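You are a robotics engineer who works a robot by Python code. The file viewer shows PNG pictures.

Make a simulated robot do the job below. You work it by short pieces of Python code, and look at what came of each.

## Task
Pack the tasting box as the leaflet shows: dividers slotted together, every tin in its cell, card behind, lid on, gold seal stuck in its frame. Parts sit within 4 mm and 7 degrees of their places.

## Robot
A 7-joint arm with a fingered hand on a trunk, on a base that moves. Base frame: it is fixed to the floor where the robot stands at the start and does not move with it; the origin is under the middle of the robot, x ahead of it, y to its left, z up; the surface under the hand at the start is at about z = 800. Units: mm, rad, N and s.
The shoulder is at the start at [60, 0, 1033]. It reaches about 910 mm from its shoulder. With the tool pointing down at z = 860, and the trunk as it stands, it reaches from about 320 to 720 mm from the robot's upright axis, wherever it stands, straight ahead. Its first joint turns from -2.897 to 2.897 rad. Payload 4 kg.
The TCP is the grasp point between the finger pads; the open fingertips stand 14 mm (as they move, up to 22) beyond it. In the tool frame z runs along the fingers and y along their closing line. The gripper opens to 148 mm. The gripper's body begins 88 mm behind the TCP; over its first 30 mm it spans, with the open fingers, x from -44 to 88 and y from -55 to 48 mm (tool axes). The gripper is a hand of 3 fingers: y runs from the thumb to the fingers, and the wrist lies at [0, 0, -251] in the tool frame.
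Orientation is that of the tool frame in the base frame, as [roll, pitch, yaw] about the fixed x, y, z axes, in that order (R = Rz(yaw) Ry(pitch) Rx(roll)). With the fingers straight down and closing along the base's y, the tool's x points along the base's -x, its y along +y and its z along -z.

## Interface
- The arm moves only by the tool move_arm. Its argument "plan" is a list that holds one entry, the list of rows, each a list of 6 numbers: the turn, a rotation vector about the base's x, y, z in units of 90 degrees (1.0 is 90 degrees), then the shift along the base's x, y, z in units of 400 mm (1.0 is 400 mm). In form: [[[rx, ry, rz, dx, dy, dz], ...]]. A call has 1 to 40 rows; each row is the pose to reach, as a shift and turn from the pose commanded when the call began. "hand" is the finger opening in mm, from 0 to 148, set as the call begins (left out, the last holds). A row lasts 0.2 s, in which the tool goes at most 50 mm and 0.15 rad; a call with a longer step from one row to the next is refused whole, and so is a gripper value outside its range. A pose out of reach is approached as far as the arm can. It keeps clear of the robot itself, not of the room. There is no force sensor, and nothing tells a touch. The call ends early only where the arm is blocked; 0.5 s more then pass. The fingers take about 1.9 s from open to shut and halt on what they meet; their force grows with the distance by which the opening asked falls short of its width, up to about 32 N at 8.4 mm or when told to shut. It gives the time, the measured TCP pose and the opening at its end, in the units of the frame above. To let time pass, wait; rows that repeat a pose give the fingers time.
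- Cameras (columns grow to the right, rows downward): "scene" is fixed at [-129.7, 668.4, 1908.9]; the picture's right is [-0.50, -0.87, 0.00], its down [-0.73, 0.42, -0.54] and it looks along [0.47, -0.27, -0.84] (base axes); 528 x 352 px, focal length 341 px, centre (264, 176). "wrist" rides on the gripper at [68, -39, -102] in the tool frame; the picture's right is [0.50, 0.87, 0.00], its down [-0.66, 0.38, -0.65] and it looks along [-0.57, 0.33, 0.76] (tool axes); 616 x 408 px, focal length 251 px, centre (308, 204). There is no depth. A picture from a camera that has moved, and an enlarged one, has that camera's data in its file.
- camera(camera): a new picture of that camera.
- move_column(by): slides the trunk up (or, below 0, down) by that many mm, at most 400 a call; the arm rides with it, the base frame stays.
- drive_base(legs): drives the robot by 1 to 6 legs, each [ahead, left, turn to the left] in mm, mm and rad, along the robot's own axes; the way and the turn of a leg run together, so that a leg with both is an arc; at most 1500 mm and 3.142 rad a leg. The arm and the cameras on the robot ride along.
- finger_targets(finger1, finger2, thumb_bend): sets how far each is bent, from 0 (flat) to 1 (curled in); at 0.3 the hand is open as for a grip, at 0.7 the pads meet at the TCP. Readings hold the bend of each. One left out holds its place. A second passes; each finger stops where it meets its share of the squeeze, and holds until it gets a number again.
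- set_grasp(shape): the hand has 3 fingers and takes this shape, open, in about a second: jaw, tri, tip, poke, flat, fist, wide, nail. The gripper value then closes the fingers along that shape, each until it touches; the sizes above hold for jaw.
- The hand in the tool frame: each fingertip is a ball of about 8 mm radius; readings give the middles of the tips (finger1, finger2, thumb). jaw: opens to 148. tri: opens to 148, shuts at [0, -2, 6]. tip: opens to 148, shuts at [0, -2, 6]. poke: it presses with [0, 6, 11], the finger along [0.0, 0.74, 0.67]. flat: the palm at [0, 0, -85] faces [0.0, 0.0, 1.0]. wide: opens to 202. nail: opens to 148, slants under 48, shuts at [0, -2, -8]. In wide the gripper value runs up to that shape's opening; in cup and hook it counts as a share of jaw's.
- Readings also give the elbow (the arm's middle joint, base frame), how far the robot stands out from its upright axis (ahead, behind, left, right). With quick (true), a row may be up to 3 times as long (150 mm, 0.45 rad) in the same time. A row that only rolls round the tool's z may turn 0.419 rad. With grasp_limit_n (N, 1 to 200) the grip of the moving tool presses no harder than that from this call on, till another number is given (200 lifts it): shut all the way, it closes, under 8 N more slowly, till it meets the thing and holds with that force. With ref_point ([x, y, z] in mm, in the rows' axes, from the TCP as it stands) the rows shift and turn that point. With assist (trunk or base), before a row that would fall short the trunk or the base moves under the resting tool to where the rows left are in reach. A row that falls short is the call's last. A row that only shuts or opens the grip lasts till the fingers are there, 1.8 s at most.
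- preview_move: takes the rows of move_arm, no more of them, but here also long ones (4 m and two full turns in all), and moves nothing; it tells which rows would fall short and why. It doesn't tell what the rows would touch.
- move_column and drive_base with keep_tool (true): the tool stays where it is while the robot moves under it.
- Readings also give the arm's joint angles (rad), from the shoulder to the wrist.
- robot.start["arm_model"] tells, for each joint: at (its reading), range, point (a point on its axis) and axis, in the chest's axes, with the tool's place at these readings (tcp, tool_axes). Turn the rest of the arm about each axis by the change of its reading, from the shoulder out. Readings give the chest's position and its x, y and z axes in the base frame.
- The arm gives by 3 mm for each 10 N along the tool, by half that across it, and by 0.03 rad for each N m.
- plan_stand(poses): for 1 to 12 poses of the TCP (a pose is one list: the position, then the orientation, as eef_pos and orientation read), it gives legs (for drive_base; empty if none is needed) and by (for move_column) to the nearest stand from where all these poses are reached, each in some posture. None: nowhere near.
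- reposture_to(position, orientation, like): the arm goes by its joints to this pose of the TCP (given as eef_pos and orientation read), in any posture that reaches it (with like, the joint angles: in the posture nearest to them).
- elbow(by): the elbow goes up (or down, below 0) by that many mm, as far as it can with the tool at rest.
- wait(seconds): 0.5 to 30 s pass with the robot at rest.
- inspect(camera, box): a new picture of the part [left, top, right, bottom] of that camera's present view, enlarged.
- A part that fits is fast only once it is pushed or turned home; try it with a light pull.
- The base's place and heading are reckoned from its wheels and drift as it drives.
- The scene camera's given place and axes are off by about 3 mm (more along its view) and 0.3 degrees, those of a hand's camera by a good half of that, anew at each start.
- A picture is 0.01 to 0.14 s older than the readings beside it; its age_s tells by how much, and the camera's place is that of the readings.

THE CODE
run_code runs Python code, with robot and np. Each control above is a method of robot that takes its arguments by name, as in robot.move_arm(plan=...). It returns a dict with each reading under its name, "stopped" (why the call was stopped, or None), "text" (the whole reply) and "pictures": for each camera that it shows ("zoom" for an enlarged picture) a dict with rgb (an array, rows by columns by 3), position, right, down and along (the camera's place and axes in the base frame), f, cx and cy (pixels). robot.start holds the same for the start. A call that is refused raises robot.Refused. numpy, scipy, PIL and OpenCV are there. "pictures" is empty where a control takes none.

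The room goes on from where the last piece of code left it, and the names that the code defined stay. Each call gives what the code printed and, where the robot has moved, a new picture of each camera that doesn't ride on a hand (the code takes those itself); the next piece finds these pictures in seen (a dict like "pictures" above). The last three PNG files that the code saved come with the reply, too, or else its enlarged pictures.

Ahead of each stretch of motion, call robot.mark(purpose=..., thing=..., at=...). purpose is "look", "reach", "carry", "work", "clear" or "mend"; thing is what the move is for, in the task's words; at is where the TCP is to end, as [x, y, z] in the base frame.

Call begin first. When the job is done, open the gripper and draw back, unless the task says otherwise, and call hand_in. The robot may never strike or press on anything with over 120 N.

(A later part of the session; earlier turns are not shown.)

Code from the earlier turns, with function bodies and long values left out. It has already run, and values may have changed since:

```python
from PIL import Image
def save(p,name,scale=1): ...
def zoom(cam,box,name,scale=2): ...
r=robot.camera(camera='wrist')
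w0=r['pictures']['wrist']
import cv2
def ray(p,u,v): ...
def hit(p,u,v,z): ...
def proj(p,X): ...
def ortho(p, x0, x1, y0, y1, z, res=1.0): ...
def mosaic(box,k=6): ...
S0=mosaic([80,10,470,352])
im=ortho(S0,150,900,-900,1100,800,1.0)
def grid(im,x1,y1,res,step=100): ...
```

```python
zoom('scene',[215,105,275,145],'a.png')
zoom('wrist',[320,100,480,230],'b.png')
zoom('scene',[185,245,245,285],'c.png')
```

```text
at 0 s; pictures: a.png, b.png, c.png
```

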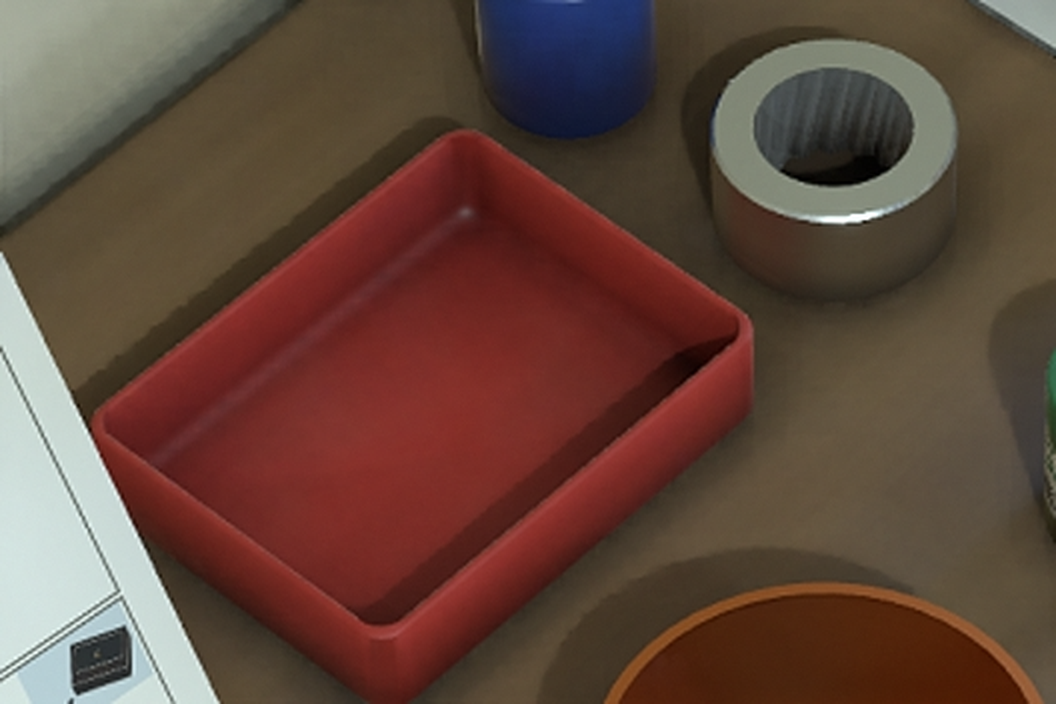

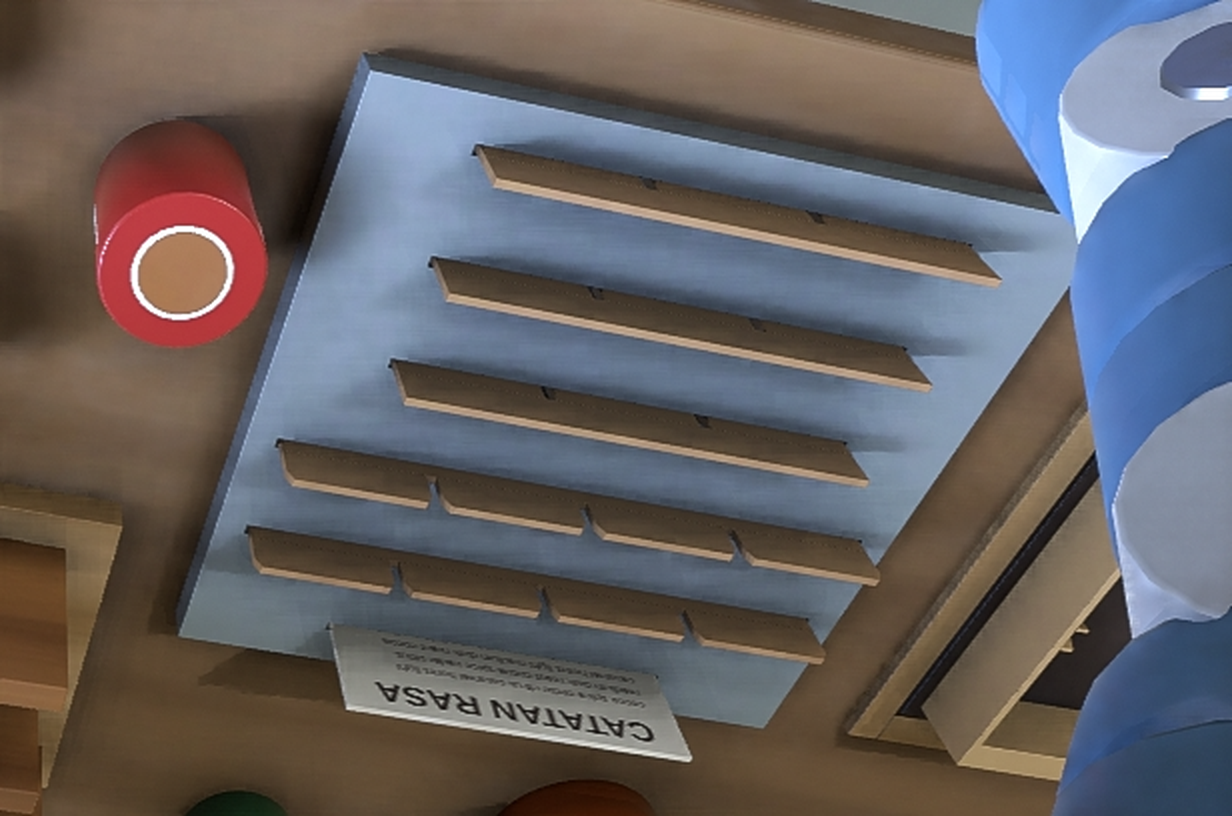

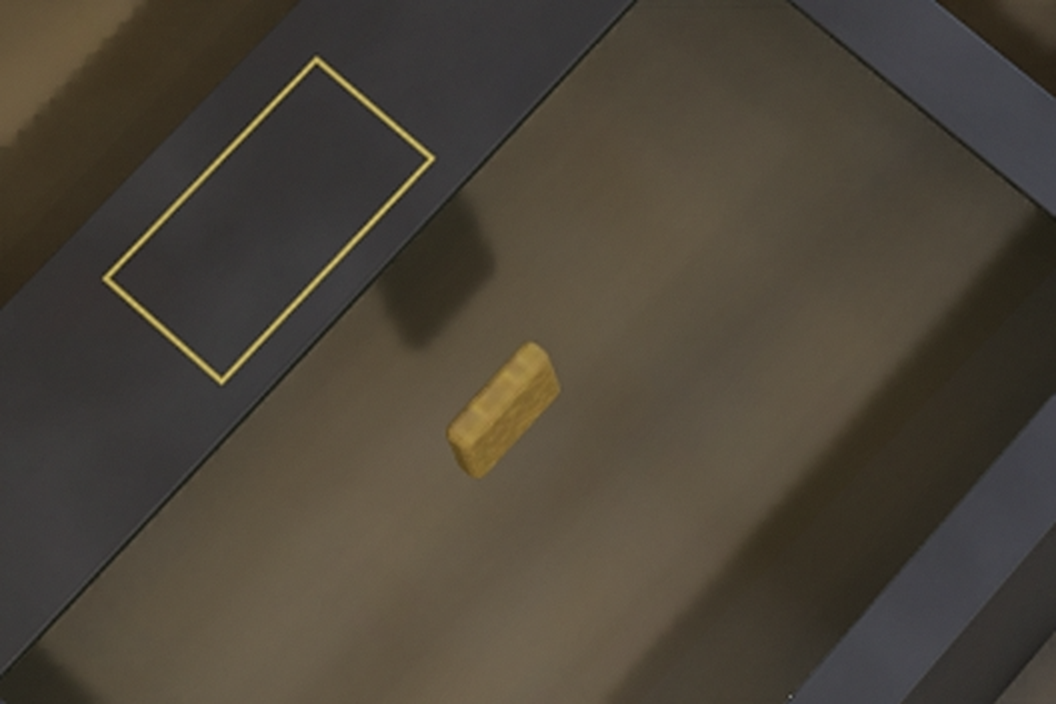

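```python
def crop(p,box,name,k=3,step=None):
    l,t,r_,b=box
    im=np.asarray(p['rgb']).astype(np.uint8)[t:b,l:r_]
    im=cv2.resize(im,None,fx=k,fy=k,interpolation=cv2.INTER_CUBIC)
    if step:
        for x in range((l//step+1)*step,r_,step):
            c=int((x-l)*k); cv2.line(im,(c,0),(c,10),(255,255,0),1); cv2.putText(im,str(x),(c-14,22),0,0.4,(255,255,0),1)
        for y in range((t//step+1)*step,b,step):
            c=int((y-t)*k); cv2.line(im,(0,c),(10,c),(255,255,0),1); cv2.putText(im,str(y),(12,c+4),0,0.4,(255,255,0),1)
    Image.fromarray(im).save(name)
def tri(obs):
    A=np.zeros((3,3)); b=np.zeros(3)
    rs=[]
    for p,u,v in obs:
        o,d=ray(p,u,v); d=d/np.linalg.norm(d); M=np.eye(3)-np.outer(d,d); A+=M; b+=M@o; rs.append((o,M))
    X=np.linalg.solve(A,b)
    return X,[float(np.linalg.norm(M@(X-o)).round(2)) for o,M in rs]
Wr=zoom('wrist',[320,100,480,230],'b.png')
Sr=zoom('scene',[260,130,360,205],'c.png')
# points read from the 2x saved pictures
pairs={'rack corner front right top':((370,69),(878,322)),
'rack corner back right top':((180,637),(497,73)),
'rack corner back left top':((762,728),(171,389)),
'red tin top':((182,272),(855,146)),
'short1 right top':((493,184),(808,328)),
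'short1 left top':((998,283),(593,563)),
'long2 right top':((257,568),(575,118)),
'long2 left top':((822,661),(283,406)),
'card right top':((347,710),(463,98)),
'card left top':((689,759),(279,273))}
for k,(a,b) in pairs.items():
    X,e=tri([(Wr,a[0]/2,a[1]/2),(Sr,b[0]/2,b[1]/2)]); print(k,X.round(1),e)
```

```text
rack corner front right top [362.   12.3 814. ] [1.34, 1.34]
rack corner back right top [551.7  76.6 814.2] [0.37, 0.37]
rack corner back left top [480.7 284.2 814.7] [0.57, 0.57]
red tin top [421.7 -11.4 850.8] [1.15, 1.15]
short1 right top [365.   51.5 835. ] [0.73, 0.73]
short1 left top [316.9 190.8 836.2] [0.35, 0.35]
long2 right top [502.4  71.9 833.7] [0.59, 0.59]
long2 left top [438.8 257.  835.9] [0.2, 0.2]
card right top [522.  118.8 856.1] [0.03, 0.03]
card left top [483.5 232.5 855.6] [0.34, 0.34]
at 0 s; pictures: b.png, c.png
```

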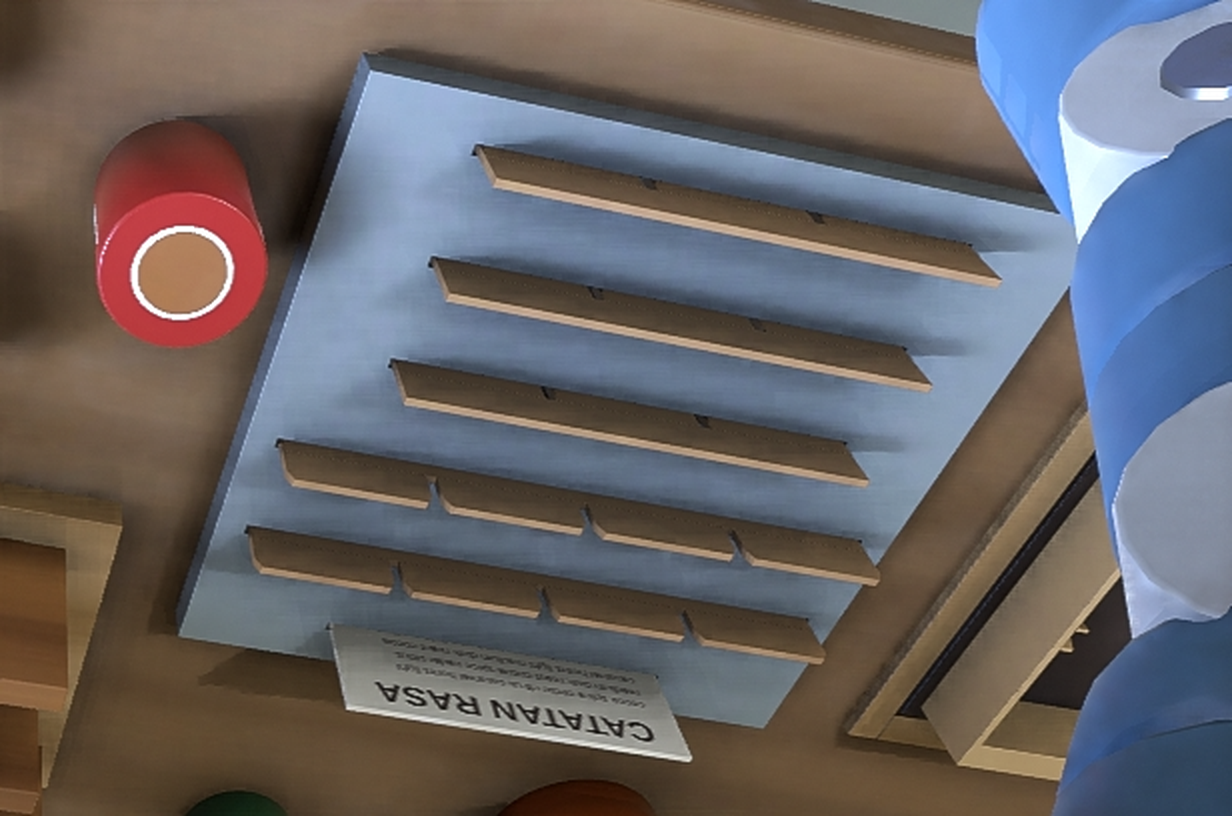

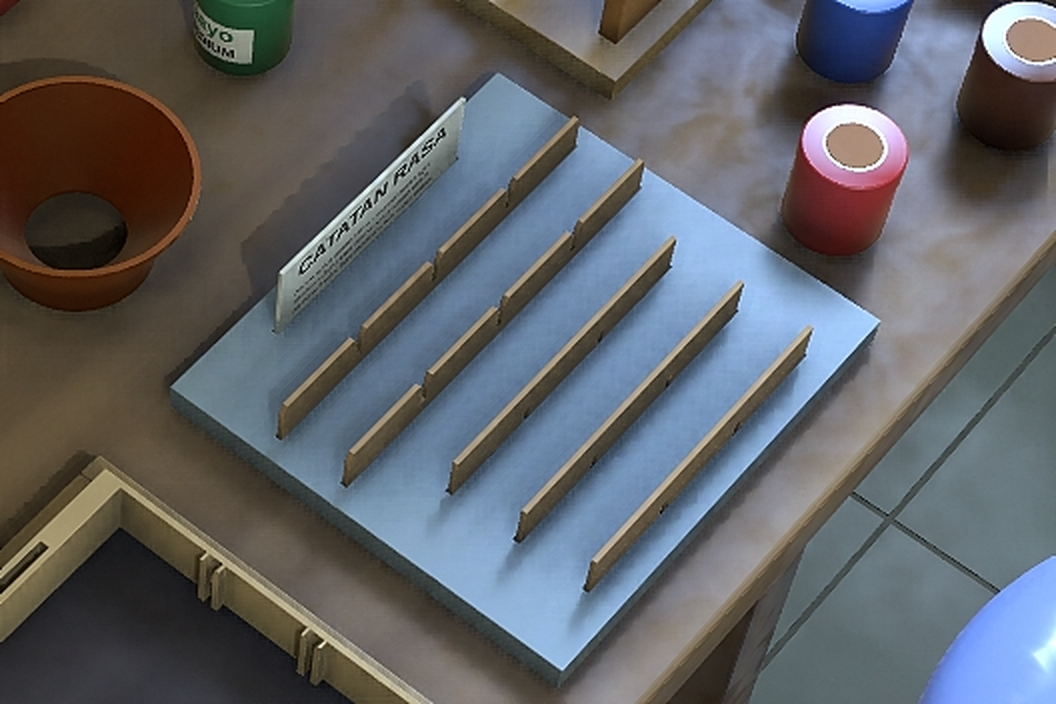

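```python
TH=np.radians(19.0)
def T2B(u,v,z=None,th=None):
    th=TH if th is None else th
    x=u*np.cos(th)-v*np.sin(th); y=u*np.sin(th)+v*np.cos(th)
    return np.array([x,y]) if z is None else np.array([x,y,z])
def B2T(P,th=None):
    th=TH if th is None else th
    P=np.asarray(P,float); Q=P.copy()
    Q[...,0]=P[...,0]*np.cos(th)+P[...,1]*np.sin(th); Q[...,1]=-P[...,0]*np.sin(th)+P[...,1]*np.cos(th); return Q
def orthoT(p,u0,u1,v0,v1,z,res=0.25,step=20,name=None,lines=False):
    us=u1-(np.arange(int((u1-u0)/res))+0.5)*res; vs=v1-(np.arange(int((v1-v0)/res))+0.5)*res
    V,U=np.meshgrid(vs,us)
    P=np.stack([U*np.cos(TH)-V*np.sin(TH),U*np.sin(TH)+V*np.cos(TH),np.full_like(U,z)],-1)
    uv=proj(p,P).astype(np.float32)-0.5
    im=cv2.remap(np.asarray(p['rgb']).astype(np.uint8),uv[...,0],uv[...,1],cv2.INTER_CUBIC)
    raw=im.copy()
    if step:
        im=grid(im,u1,v1,res,step)
    if name: Image.fromarray(im).save(name)
    return raw
Sb=zoom('scene',[215,175,325,258],'x.png')
_=orthoT(Sb,320,560,100,420,835,0.25,20,'a.png')
_=orthoT(S0,280,1000,-900,800,851,1.0,100,'b.png')
_=orthoT(S0,300,580,380,700,855,0.25,20,'c.png')
import os; os.remove('x.png')
```

```text
at 0 s; pictures: a.png, b.png, c.png
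```

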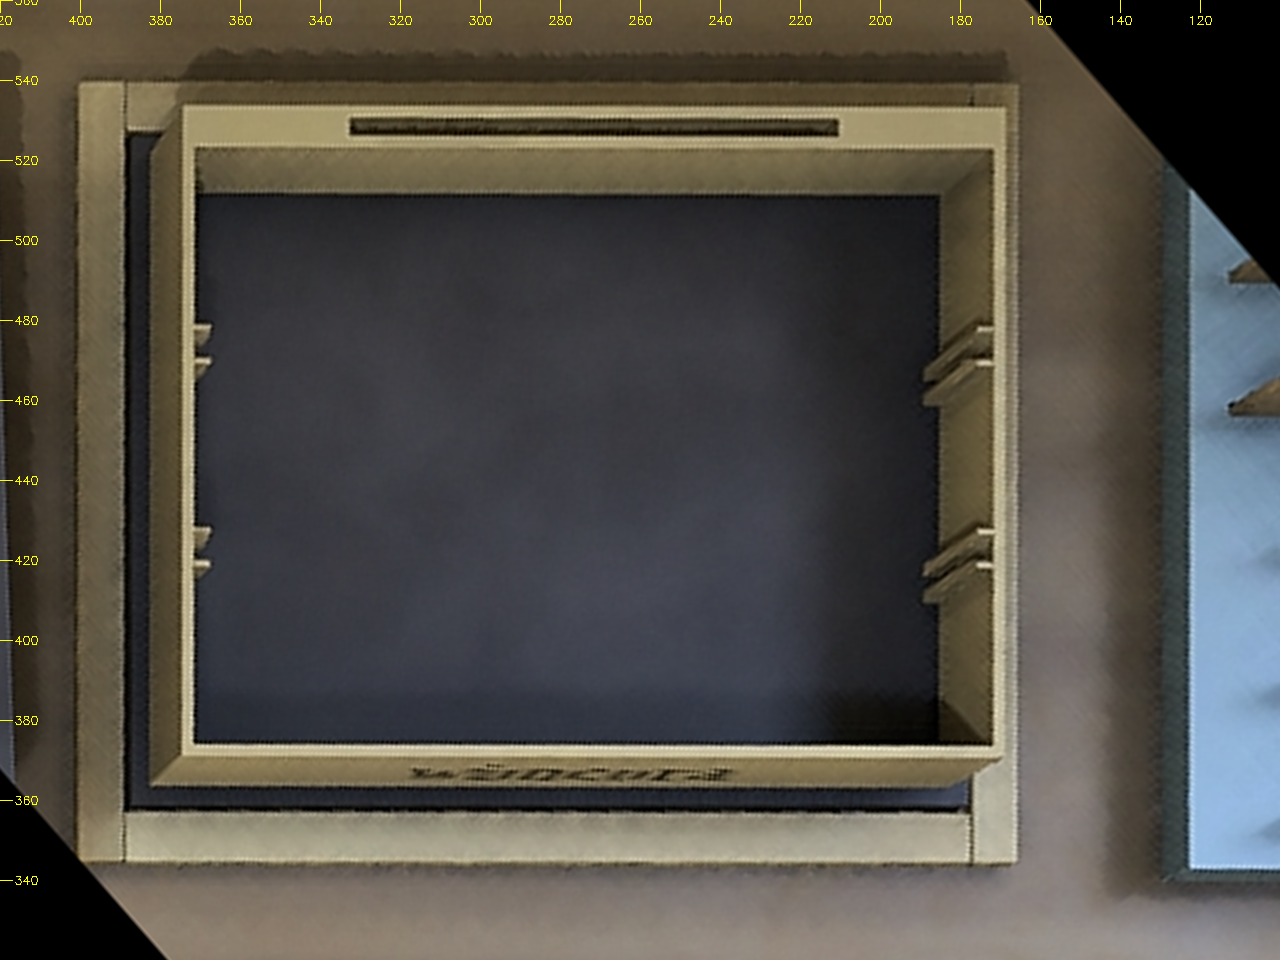

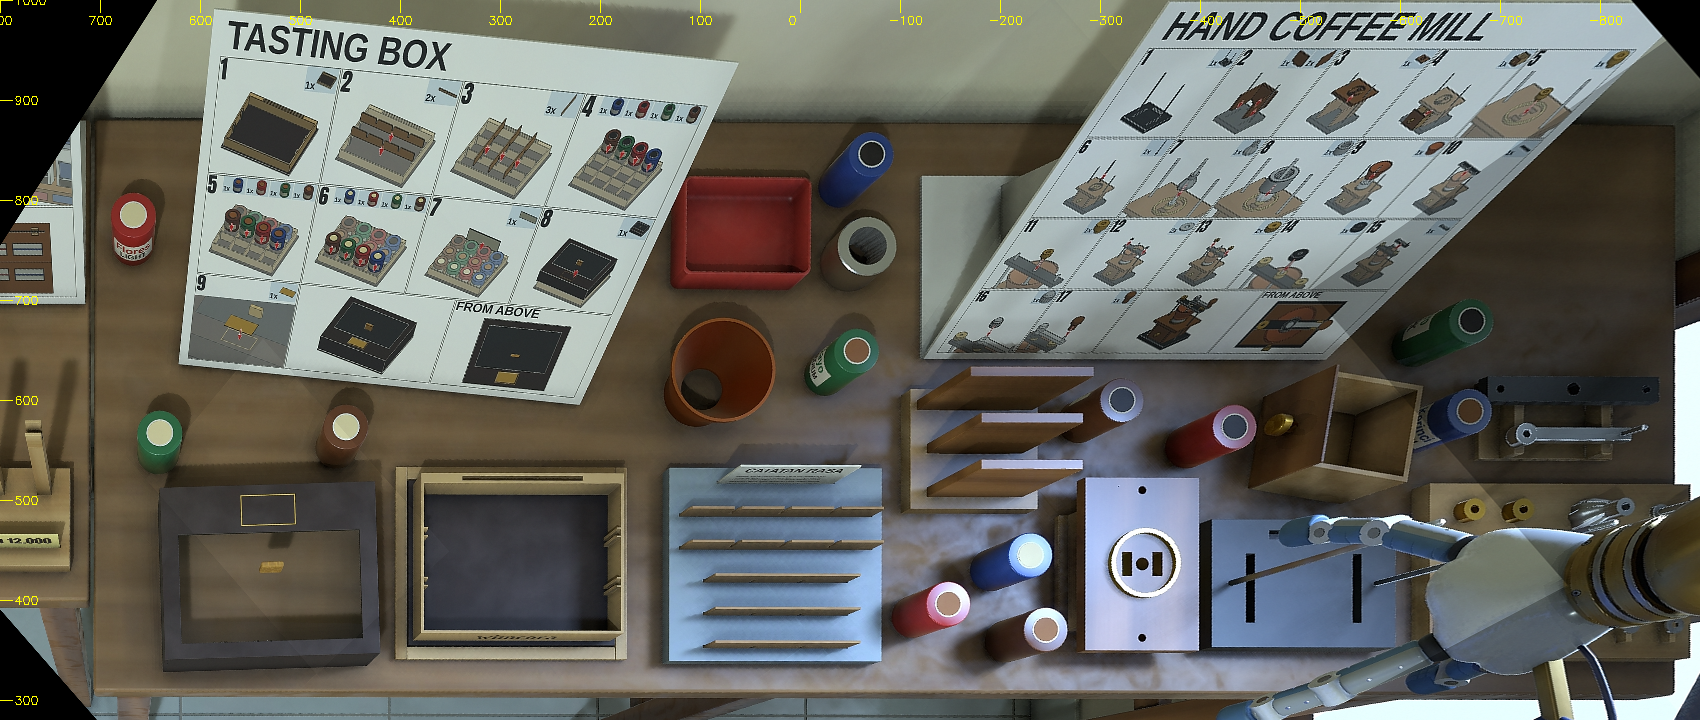

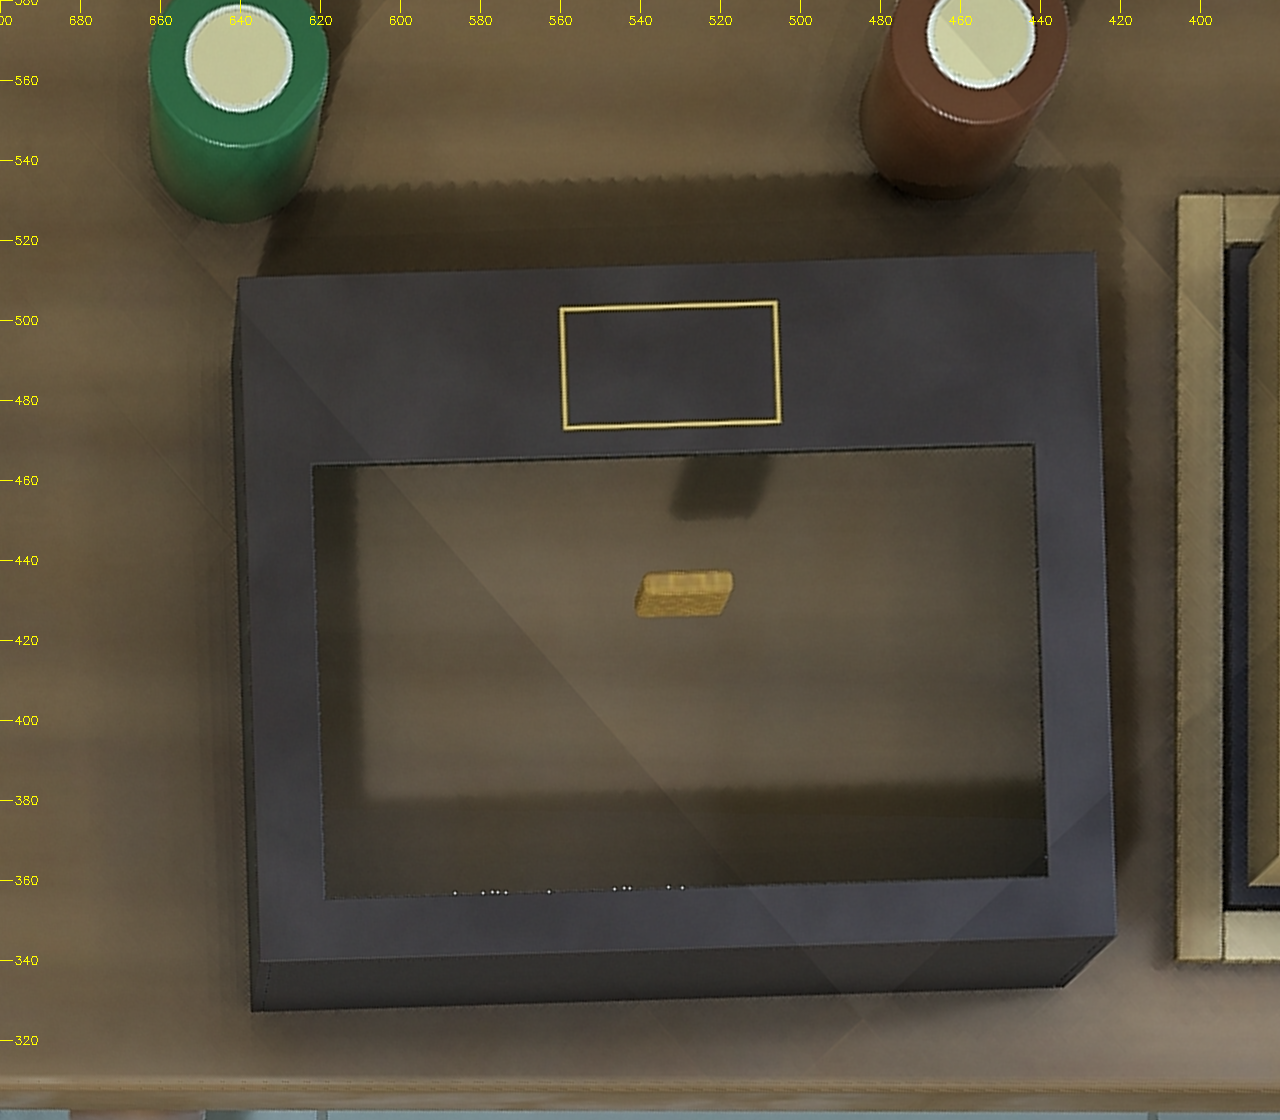

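```python
from scipy.spatial.transform import Rotation as Rot, Slerp
ST=dict(robot.start)
def upd(r):
    global ST
    for k,v in r.items():
        if k not in('pictures',): ST[k]=v
    return r
def curP(): return np.array(ST['eef_pos'],float)
def curR(): return Rot.from_euler('xyz',ST['orientation'])
def Rd(psi_deg,tilt_deg=0,tdir_deg=0):
    """tool down; tool y at psi from table u. tilt: fingers lean toward table direction tdir"""
    a=TH+np.radians(psi_deg); y=np.array([np.cos(a),np.sin(a),0]); z=np.array([0,0,-1.]); x=np.cross(y,z)
    R=Rot.from_matrix(np.stack([x,y,z],1))
    if tilt_deg:
        b=TH+np.radians(tdir_deg); d=np.array([np.cos(b),np.sin(b),0]); ax=np.cross(z,d)
        R=Rot.from_rotvec(ax*np.radians(tilt_deg))*R
    return R
def make_rows(wps,P0=None,R0=None,vmax=46,wmax=0.14,blend=40,acc=16,vend=None):
    """wps: list of (P,R or None[,vlimit per row]); gives absolute poses per row on a rounded path"""
    P0=curP() if P0 is None else P0; R0=curR() if R0 is None else R0
    Ps=[np.array(P0,float)]; Rs=[R0]; Vs=[]
    for w in wps:
        Ps.append(np.array(w[0],float)); Rs.append(w[1] if w[1] is not None else Rs[-1]); Vs.append(w[2] if len(w)>2 and w[2] else vmax)
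    n=len(Ps)-1
    sl=Slerp(np.arange(n+1),Rot.concatenate(Rs))
    L=[np.linalg.norm(Ps[i+1]-Ps[i]) for i in range(n)]
    t=np.linspace(0,n,400*n+1)
    def lin(t):
        i=np.clip(np.floor(t).astype(int),0,n-1); A=np.array(Ps); return A[i]+(A[i+1]-A[i])*(t-i)[:,None]
    X=lin(t)
    for j in range(1,n):
        if min(L[j-1],L[j])<1e-6: continue
        bj=blend[j-1] if isinstance(blend,(list,tuple)) else blend
        a=min(bj/L[j-1],0.5); b=min(bj/L[j],0.5)
        if a<=0: continue
        m=(t>=j-a)&(t<=j+b)
        s=np.where(t[m]<j,(t[m]-(j-a))/a*0.5,0.5+(t[m]-j)/b*0.5)[:,None]
        A=Ps[j]+(Ps[j-1]-Ps[j])*a; B=Ps[j]+(Ps[j+1]-Ps[j])*b
        X[m]=(1-s)**2*A+2*s*(1-s)*Ps[j]+s**2*B
    RR=sl(t)
    dl=np.linalg.norm(np.diff(X,axis=0),axis=1); da=(RR[1:]*RR[:-1].inv()).magnitude()
    ds=np.maximum(np.maximum(dl,da*vmax/wmax),1e-6)
    seg=np.clip(np.floor(t[:-1]+1e-9).astype(int),0,n-1)
    vl=np.minimum(vmax,np.array(Vs)[seg]*ds/np.maximum(dl,1e-6))
    v=np.r_[vl,vl[-1]].astype(float); v[0]=min(v[0],4); v[-1]=min(v[-1],vend or 3)
    for i in range(len(ds)): v[i+1]=min(v[i+1],np.sqrt(v[i]**2+2*acc*ds[i]))
    for i in range(len(ds)-1,-1,-1): v[i]=min(v[i],np.sqrt(v[i+1]**2+2*acc*ds[i]))
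    T=np.r_[0,np.cumsum(ds/(0.5*(v[1:]+v[:-1])))]
    N=max(1,int(np.ceil(T[-1])))
    tt=np.interp(np.linspace(0,T[-1],N+1)[1:],T,t)
    XP=np.stack([np.interp(tt,t,X[:,k]) for k in range(3)],1)
    return XP,sl(np.clip(tt,0,n))
def rel(XP,RR,P0,R0):
    return np.c_[(RR*R0.inv()).as_rotvec()/(np.pi/2),(XP-P0)/400].tolist()
def show():
    R=curR().as_matrix(); y=R[:,1]
    print('t',ST['time'],'T',B2T(curP()).round(1),'psi %.2f'%(np.degrees(np.arctan2(y[1],y[0])-TH)),'zaxisT',B2T(R[:,2]).round(4),'open',ST['opening'],'q',ST['joint angles'],'stop',ST.get('stopped'))
def go(wps,hand=None,quiet=False,**kw):
    extra={k:kw.pop(k) for k in list(kw) if k in('grasp_limit_n','assist')}
    P0,R0=curP(),curR()
    XP,RR=make_rows(wps,**kw)
    i=0
    while i<len(XP):
        a=dict(plan=[rel(XP[i:i+40],RR[i:i+40],P0,R0)],**extra)
        if hand is not None and i==0: a['hand']=hand
        r=upd(robot.move_arm(**a))
        if r['stopped']: print('STOPPED',r['text']); break
        i+=40
        if i<len(XP): P0,R0=XP[i-1],RR[i-1]
    if not quiet: show()
    return r
def grip(h,**kw):
    r=upd(robot.move_arm(plan=[[[0]*6]],hand=h,**kw)); print('opening',ST['opening'],'tips',ST['fingertips'],'stop',r['stopped']); return r
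def pv(wps,**kw):
    XP,RR=make_rows(wps,**kw); idx=np.unique(np.linspace(0,len(XP)-1,min(40,len(XP))).round().astype(int))
    r=robot.preview_move(plan=[rel(XP[idx],RR[idx],curP(),curR())]); print(len(XP),'rows;',r['text']); return r
def mark(p,thing,at): robot.mark(purpose=p,thing=thing,at=[float(round(a,1)) for a in at])
_=orthoT(Sr,330,560,-110,140,835.5,0.25,20,'a.png')
_=orthoT(Wr,330,560,-110,140,835.5,0.25,20,'b.png')
pv([(T2B(465,35,920),Rd(0)),(T2B(465,35,835),None),(T2B(465,35,920),None),(T2B(473,296,900),None),(T2B(473,296,835),None)])
pv([(T2B(362,10,920),Rd(0)),(T2B(362,10,835),None),(T2B(362,10,920),None),(T2B(448,322,900),Rd(90)),(T2B(448,322,835),None)])
```

```text
21 rows; every row is in reach
fingertips at the last pose, as now bent (base frame): [[366.0, 515.0, 829.0], [413.0, 380.0, 829.0], [273.0, 407.0, 829.0]]
27 rows; every row is in reach
fingertips at the last pose, as now bent (base frame): [[238.0, 466.0, 829.0], [372.0, 512.0, 829.0], [345.0, 373.0, 829.0]]
at 0 s; pictures: scene, a.png, b.png
```

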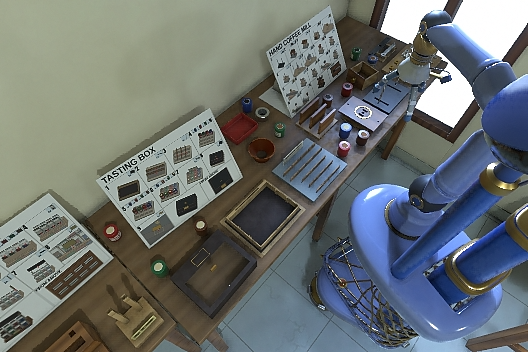

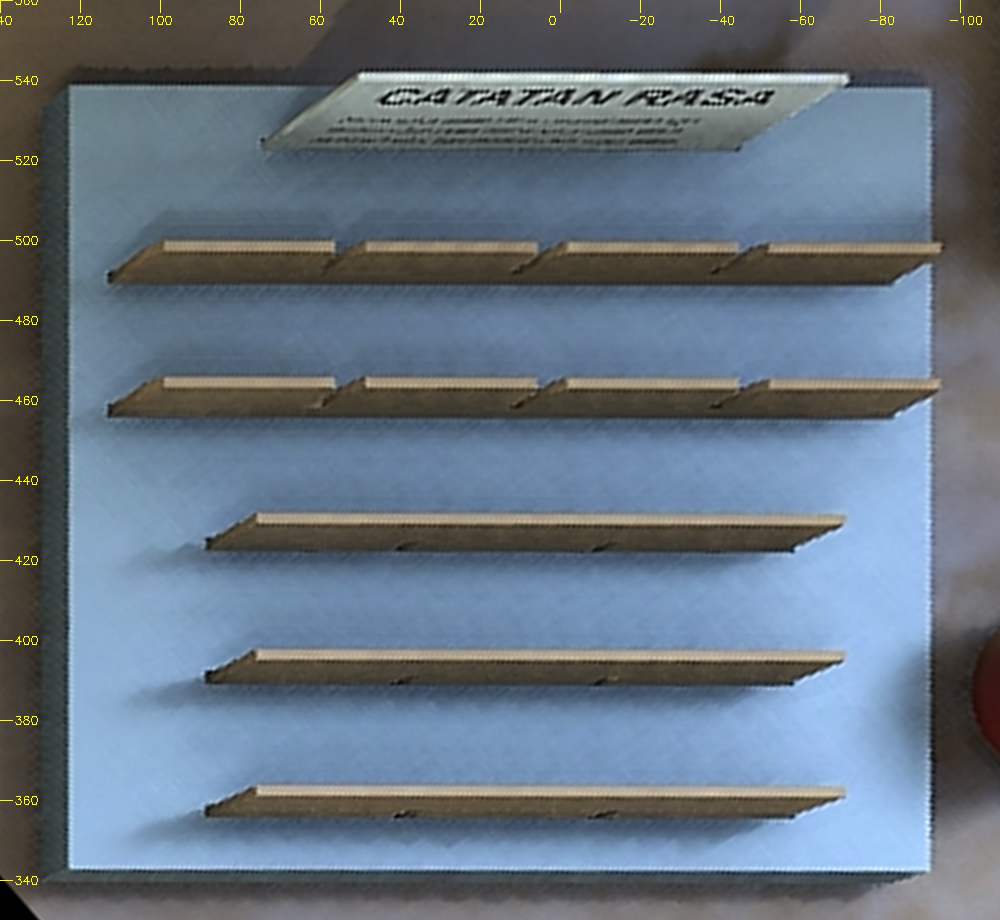

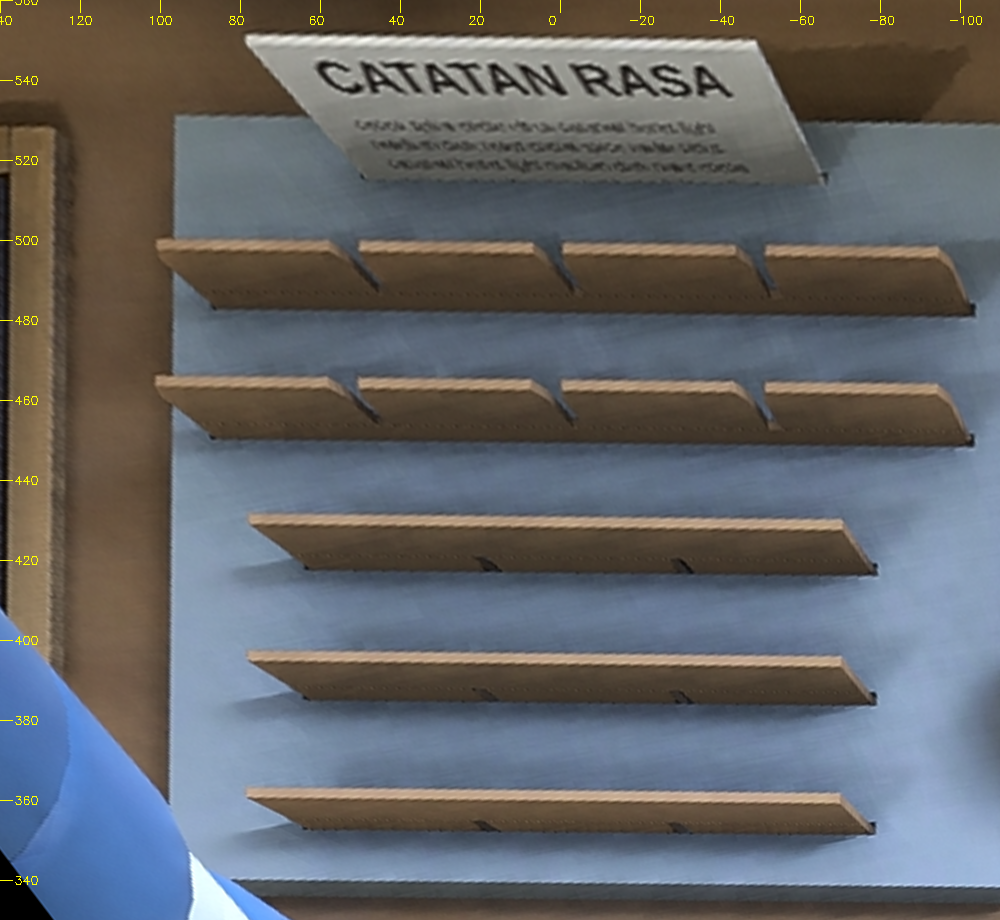

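```python
mark('reach','long divider',T2B(467,28,836))
go([(T2B(467,28,915),Rd(0))],hand=22)
print(ST['fingertips'],ST['bend'],ST['stands out'],ST['chest position'])
VIEWS={}
def wcam(key=None):
    r=upd(robot.camera(camera='wrist')); p=r['pictures']['wrist']; p['P']=curP(); p['R']=curR()
    if key: VIEWS[key]=p
    return p
w1=wcam('w1'); save(w1,'a.png',2)
zoom('scene',[255,60,405,200],'b.png')
zoom('scene',[350,25,460,125],'c.png')
```

```text
t 2.9 T [466.   31.8 915. ] psi 0.09 zaxisT [-0.0056 -0.001  -1.    ] open 21.4 q [-0.382, 0.318, 0.086, 1.934, -0.037, 0.897, 0.152] stop None
[[11.6, 6.3, 3.9], [-11.0, 6.6, 4.6], [0.1, -17.7, 4.2]] [0.69, 0.69, 0.64] [487.0, 285.0, 340.0, 261.0] [0.2, -0.4, 1032.0]
at 3 s; pictures: scene, a.png, b.png, c.png
```

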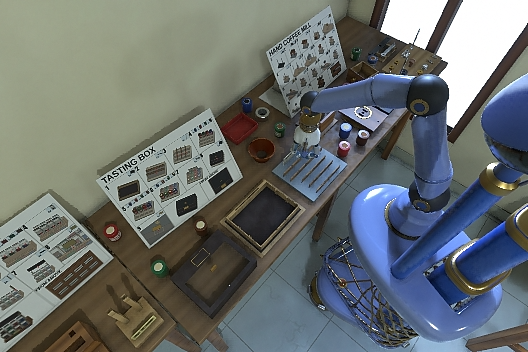

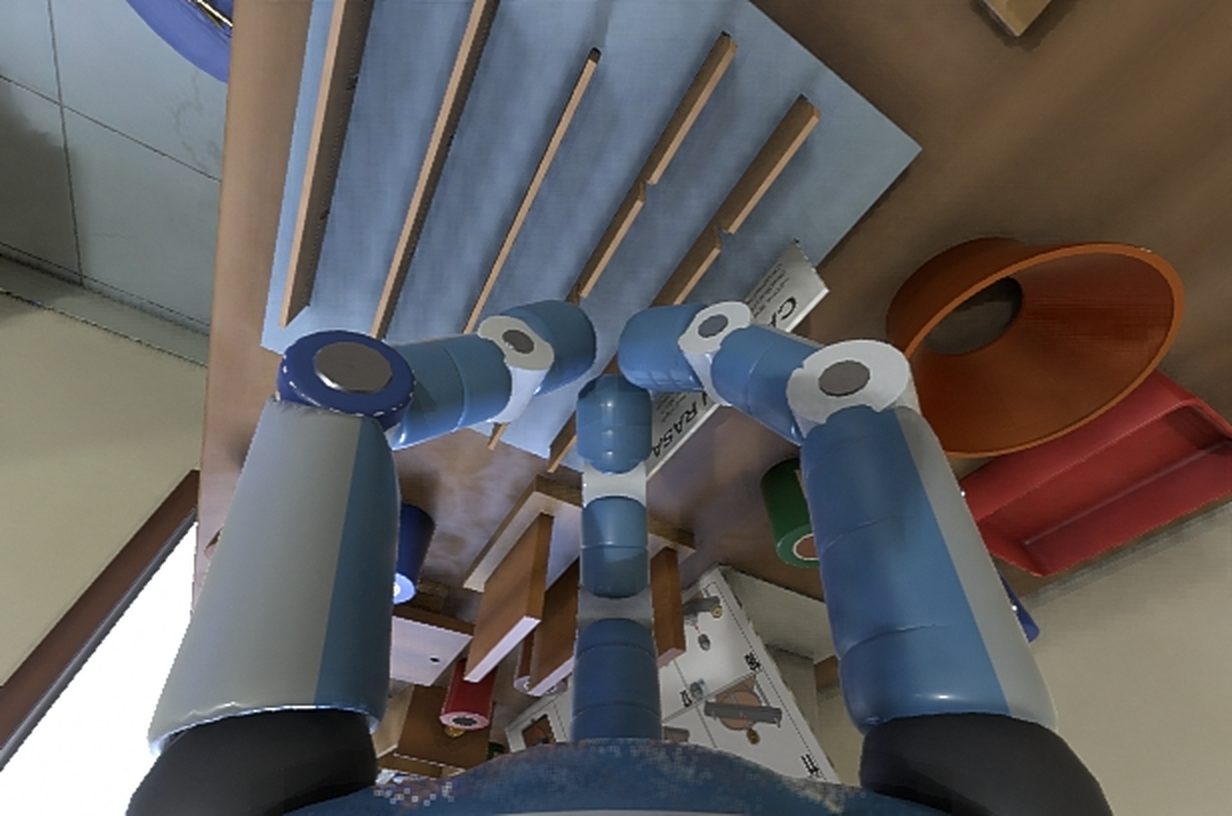

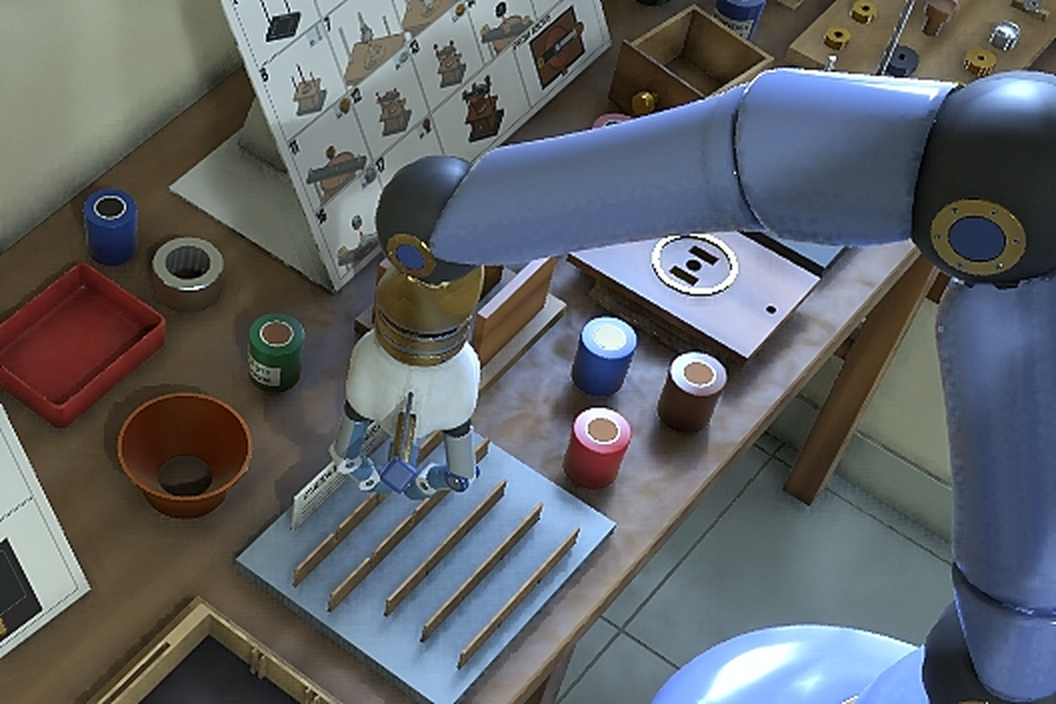

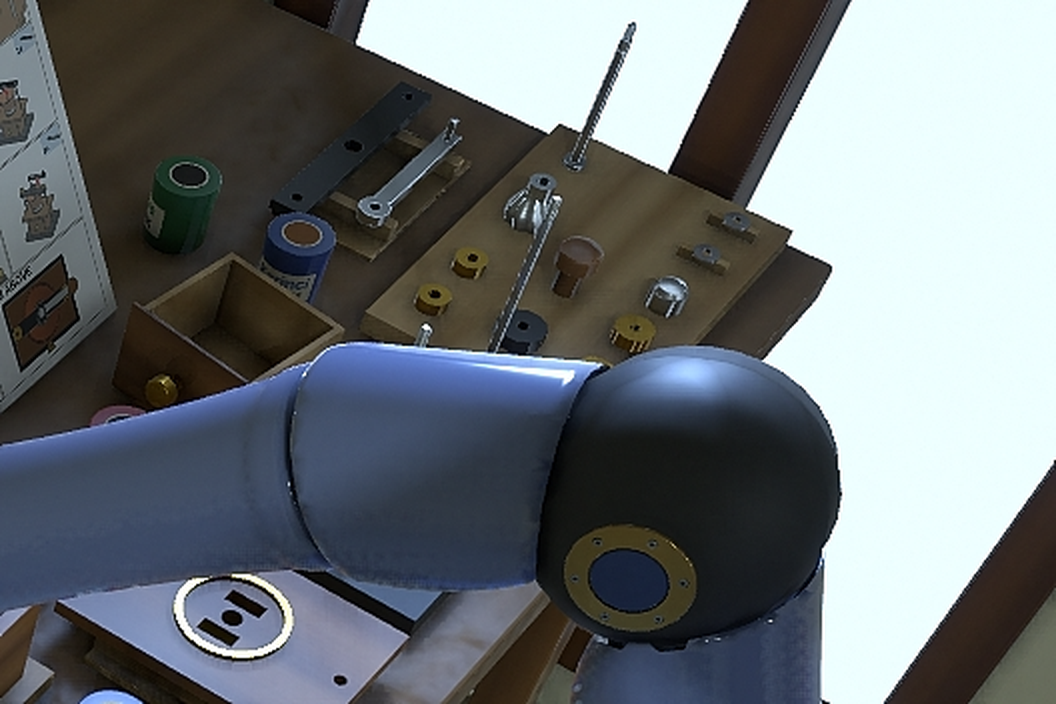

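```python
show()
def toolray(p,u,v):
    o,d=ray(p,u,v); Ri=p['R'].inv(); return Ri.apply(o-p['P']),Ri.apply(d)
def planehit(p,u,v,n,c):
    o,d=toolray(p,u,v); n=np.array(n,float); return o+d*(c-o@n)/(d@n)
print('cam in tool',toolray(w1,308,204))
for nm,(a,b) in dict(PIP=(355,367),DIP=(517,341)).items():
    print('thumb',nm,[planehit(w1,a/2,b/2,[1,0,0],c).round(1) for c in(8,10,12)])
n1=np.array([0.5,-0.866,0])
for nm,(a,b) in dict(PIP=(843,378),DIP=(712,326)).items():
    print('f1',nm,[(lambda X:(round(X[0]*.866+X[1]*.5,1),round(X[2],1)))(planehit(w1,a/2,b/2,n1,c)) for c in(8,10,12)])
def wz(box,name=None,scale=2):
    r=upd(robot.inspect(camera='wrist',box=box)); p=r['pictures']['zoom']; p['P']=curP(); p['R']=curR()
    if name: save(p,name,scale)
    return p
z=wz([220,130,400,250])
im=cv2.resize(z['rgb'].astype(np.uint8),None,fx=2,fy=2,interpolation=cv2.INTER_CUBIC)
for t in ST['fingertips']:
    X=curP()+curR().apply(t); uv=proj(z,X)*2; dist=(X-z['position'])@z['along']
    cv2.circle(im,tuple(uv.round().astype(int)),int(2*z['f']*8/dist),(255,0,0),1)
Image.fromarray(im).save('a.png')
z1=wz([120,0,480,240])
_=orthoT(z1,330,560,-110,140,836,0.25,20,'b.png')
```

```text
t 2.9 T [466.   31.8 915. ] psi 0.09 zaxisT [-0.0056 -0.001  -1.    ] open 21.4 q [-0.382, 0.318, 0.086, 1.934, -0.037, 0.897, 0.152] stop None
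cam in tool (array([  65.79023715,  -40.83681951, -102.53906021]), array([-0.56725718,  0.32731955,  0.75564888]))
thumb PIP [array([  8. , -52.4, -42.2]), array([ 10. , -52. , -44.2]), array([ 12. , -51.6, -46.3])]
thumb DIP [array([  8. , -30.3, -18.3]), array([ 10. , -30.6, -21.2]), array([ 12. , -31. , -24.2])]
f1 PIP [(np.float64(43.5), np.float64(-39.0)), (np.float64(43.3), np.float64(-41.1)), (np.float64(43.1), np.float64(-43.2))]
f1 DIP [(np.float64(25.7), np.float64(-9.0)), (np.float64(26.1), np.float64(-12.1)), (np.float64(26.4), np.float64(-15.2))]
at 3 s; pictures: a.png, b.png
```

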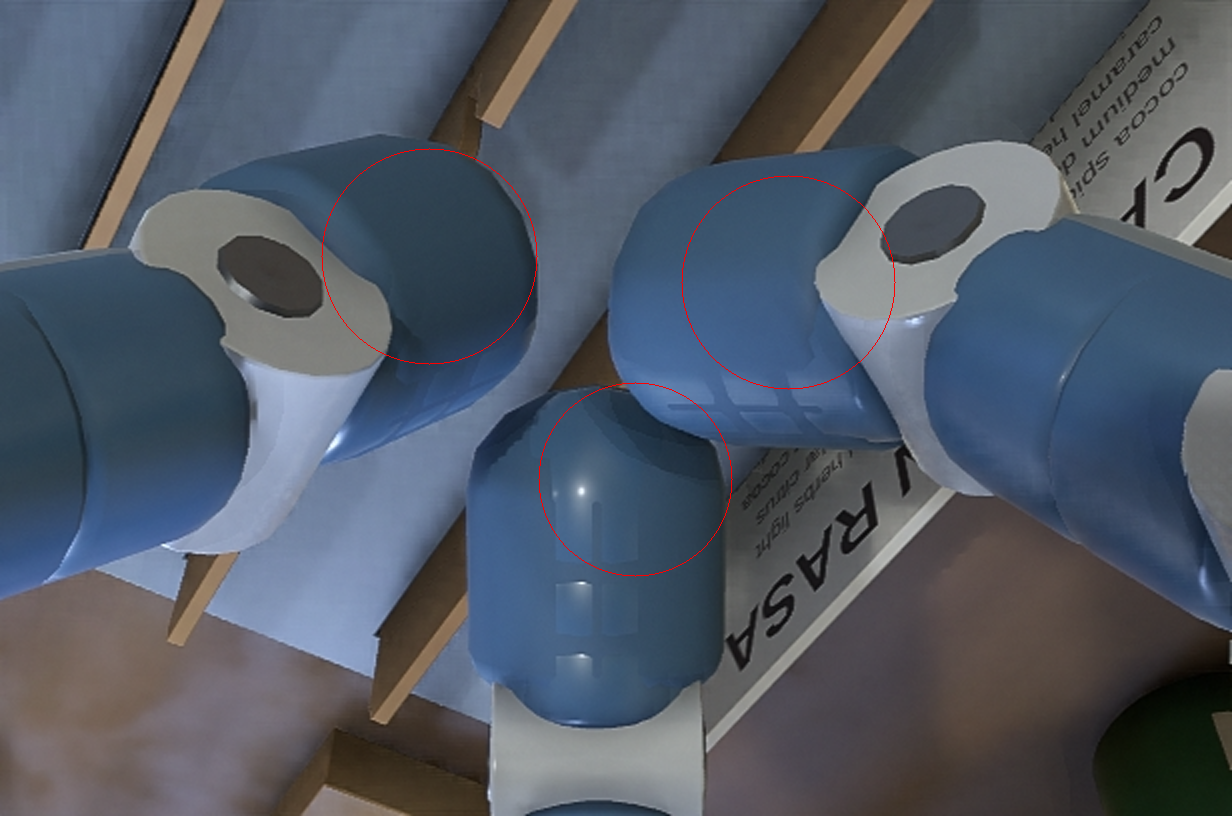

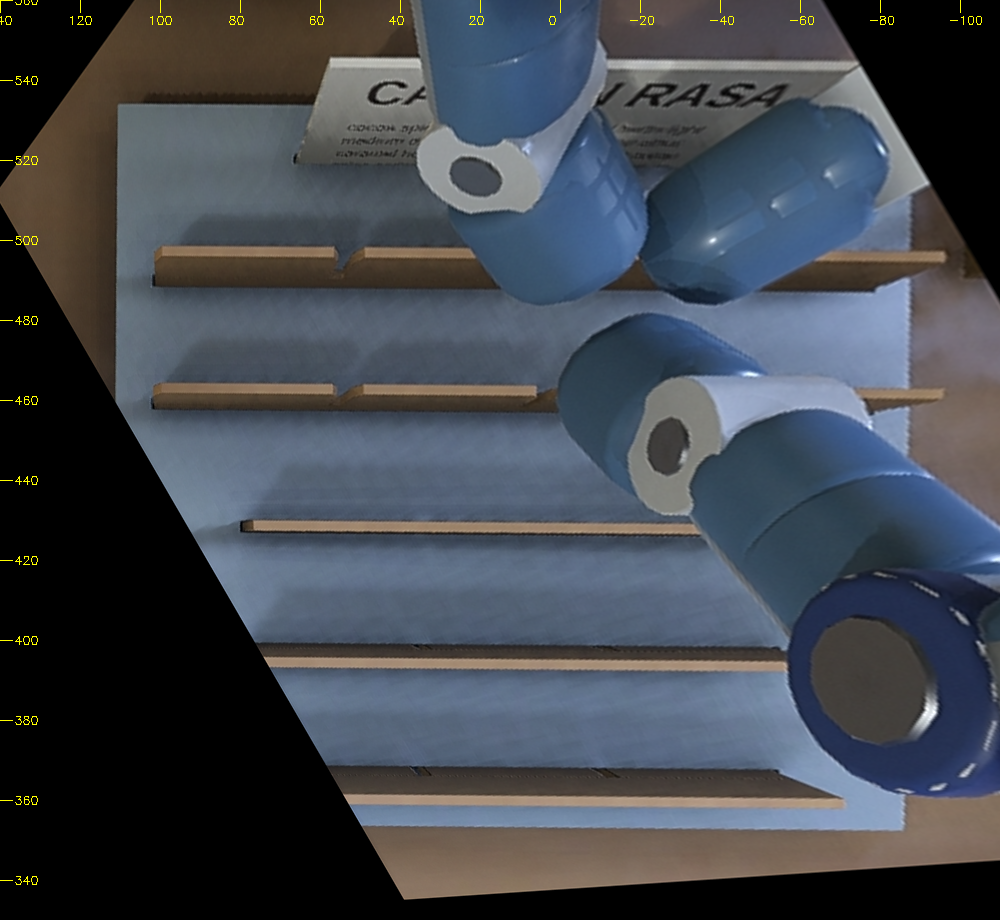

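```python
r=robot.camera(camera='wrist'); print(r.keys()); print(r['text']); p=r['pictures']['wrist']; print({k:v for k,v in p.items() if k!='rgb'})
print({k:v for k,v in w1.items() if k!='rgb'})
print(ST['eef_pos'],ST['orientation'],ST['robot x, y, heading'])
r=robot.preview_move(plan=[[[0]*6]]); print(r)
r=robot.wait(seconds=0.5); print(r['text'])
```

```text
dict_keys(['stopped', 'text', 'taken', 'pictures'])
taken
{'position': array([ 370.7,  230.9, 1017.7]), 'right': array([ 0.6546,  0.7559, -0.0058]), 'down': array([ 0.5747, -0.4927,  0.6534]), 'along': array([ 0.4911, -0.4311, -0.7569]), 'f': 250.6, 'cx': 308.0, 'cy': 204.0, 'age_s': 0.038}
{'position': array([ 370.7,  230.9, 1017.7]), 'right': array([ 0.6546,  0.7559, -0.0058]), 'down': array([ 0.5747, -0.4927,  0.6534]), 'along': array([ 0.4911, -0.4311, -0.7569]), 'f': 250.6, 'cx': 308.0, 'cy': 204.0, 'age_s': 0.038, 'P': array([430.3, 181.8, 915. ]), 'R': Rotation.from_matrix(array([[-0.32707201,  0.94498641, -0.00495796],
                            [ 0.94499889,  0.32706177, -0.00277418],
                            [-0.001     , -0.00559262, -0.99998386]]))}
[430.3, 181.8, 915.0] [-3.136, 0.001, 1.904] [3.8, -0.2, -0.002]
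{'stopped': None, 'text': 'every row is in reach\nfingertips at the last pose, as now bent (base frame): [[434.0, 191.0, 911.0], [441.0, 170.0, 911.0], [416.0, 173.0, 911.0]]', 'every row is in reach': '', 'fingertips at the last pose, as now bent (base frame)': [[434.0, 191.0, 911.0], [441.0, 170.0, 911.0], [416.0, 173.0, 911.0]], 'pictures': {}}
time: 3.4
eef_pos: [430.7, 182.0, 914.8]
orientation: [-3.136, 0.002, 1.906]
opening: 21.3
shape: jaw
bend: [0.64, 0.64, 0.64]
fingertips: [[15.9, 8.6, 5.9], [-16.3, 8.9, 5.8], [0.1, -19.4, 5.7]]
joint angles: [-0.382, 0.318, 0.086, 1.934, -0.035, 0.895, 0.15]
elbow: [188.2, 53.7, 1341.8]
trunk travel left (down, up): [-468.0, 122.0]
robot x, y, heading: [3.8, -0.2, -0.002]
stands out: [487.0, 285.0, 340.0, 261.0]
chest position: [0.4, -0.4, 1032.0]
chest axes: [[1.0, 0.0, -0.0001], [0.0, 1.0, -0.0001], [0.0001, 0.0001, 1.0]]
at 3 s; pictures: scene
```

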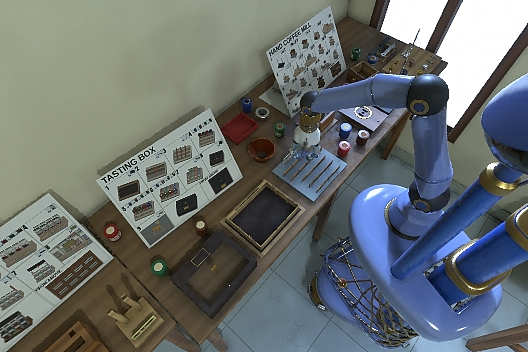

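```python
upd(r)
AM=robot.start['arm_model']
def fk(q,st=None):
    st=st or ST
    T=np.eye(4)
    for i in range(7):
        ax=np.array(AM['axis'][i],float); ax/=np.linalg.norm(ax); pt=np.array(AM['point'][i],float)
        Ri=Rot.from_rotvec(ax*(q[i]-AM['at'][i])).as_matrix(); Ti=np.eye(4); Ti[:3,:3]=Ri; Ti[:3,3]=pt-Ri@pt; T=T@Ti
    P=T[:3,:3]@np.array(AM['tcp'])+T[:3,3]; R=T[:3,:3]@np.array(AM['tool_axes']).T
    C=np.array(st['chest axes']).T
    return C@P+np.array(st['chest position']),Rot.from_matrix(C@R)
P,R=fk(ST['joint angles']); print('fk',P.round(1),R.as_euler('xyz').round(4),'read',ST['eef_pos'],ST['orientation'])
P,R=fk(robot.start['joint angles'],robot.start); print('fk0',P.round(1),R.as_euler('xyz').round(4))
print('target',T2B(467,28,915).round(1))
w=wcam(); print(w['position'], 'cam in tool now', curR().inv().apply(w['position']-curP()).round(1))
R0=Rot.from_euler('xyz',robot.start['orientation']); print('cam in tool start',R0.inv().apply(w0['position']-np.array(robot.start['eef_pos'])).round(1))
z=wz([220,130,400,250])
im=cv2.resize(z['rgb'].astype(np.uint8),None,fx=2,fy=2,interpolation=cv2.INTER_CUBIC)
for col,Pt in(((255,0,0),curP()),((0,255,0),w['position']-curR().apply([68,-39,-102]))):
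  for t in ST['fingertips']:
    X=Pt+curR().apply(t); uv=proj(z,X)*2; dist=(X-z['position'])@z['along']
    cv2.circle(im,tuple(uv.round().astype(int)),int(2*z['f']*8/dist),col,1)
Image.fromarray(im).save('a.png')
```

```text
fk [431.5 181.  914.8] [-3.1374e+00  9.0000e-04  1.9066e+00] read [430.7, 182.0, 914.8] [-3.136, 0.002, 1.906]
fk0 [ 338.8 -102.8 1130.2] [ 3.1414  0.     -3.1408]
target [432.4 178.5 915. ]
[ 370.9  231.  1017.6] cam in tool now [  65.7  -40.9 -102.7]
cam in tool start [  68.9  -39.5 -102.1]
at 3 s; pictures: a.png
```

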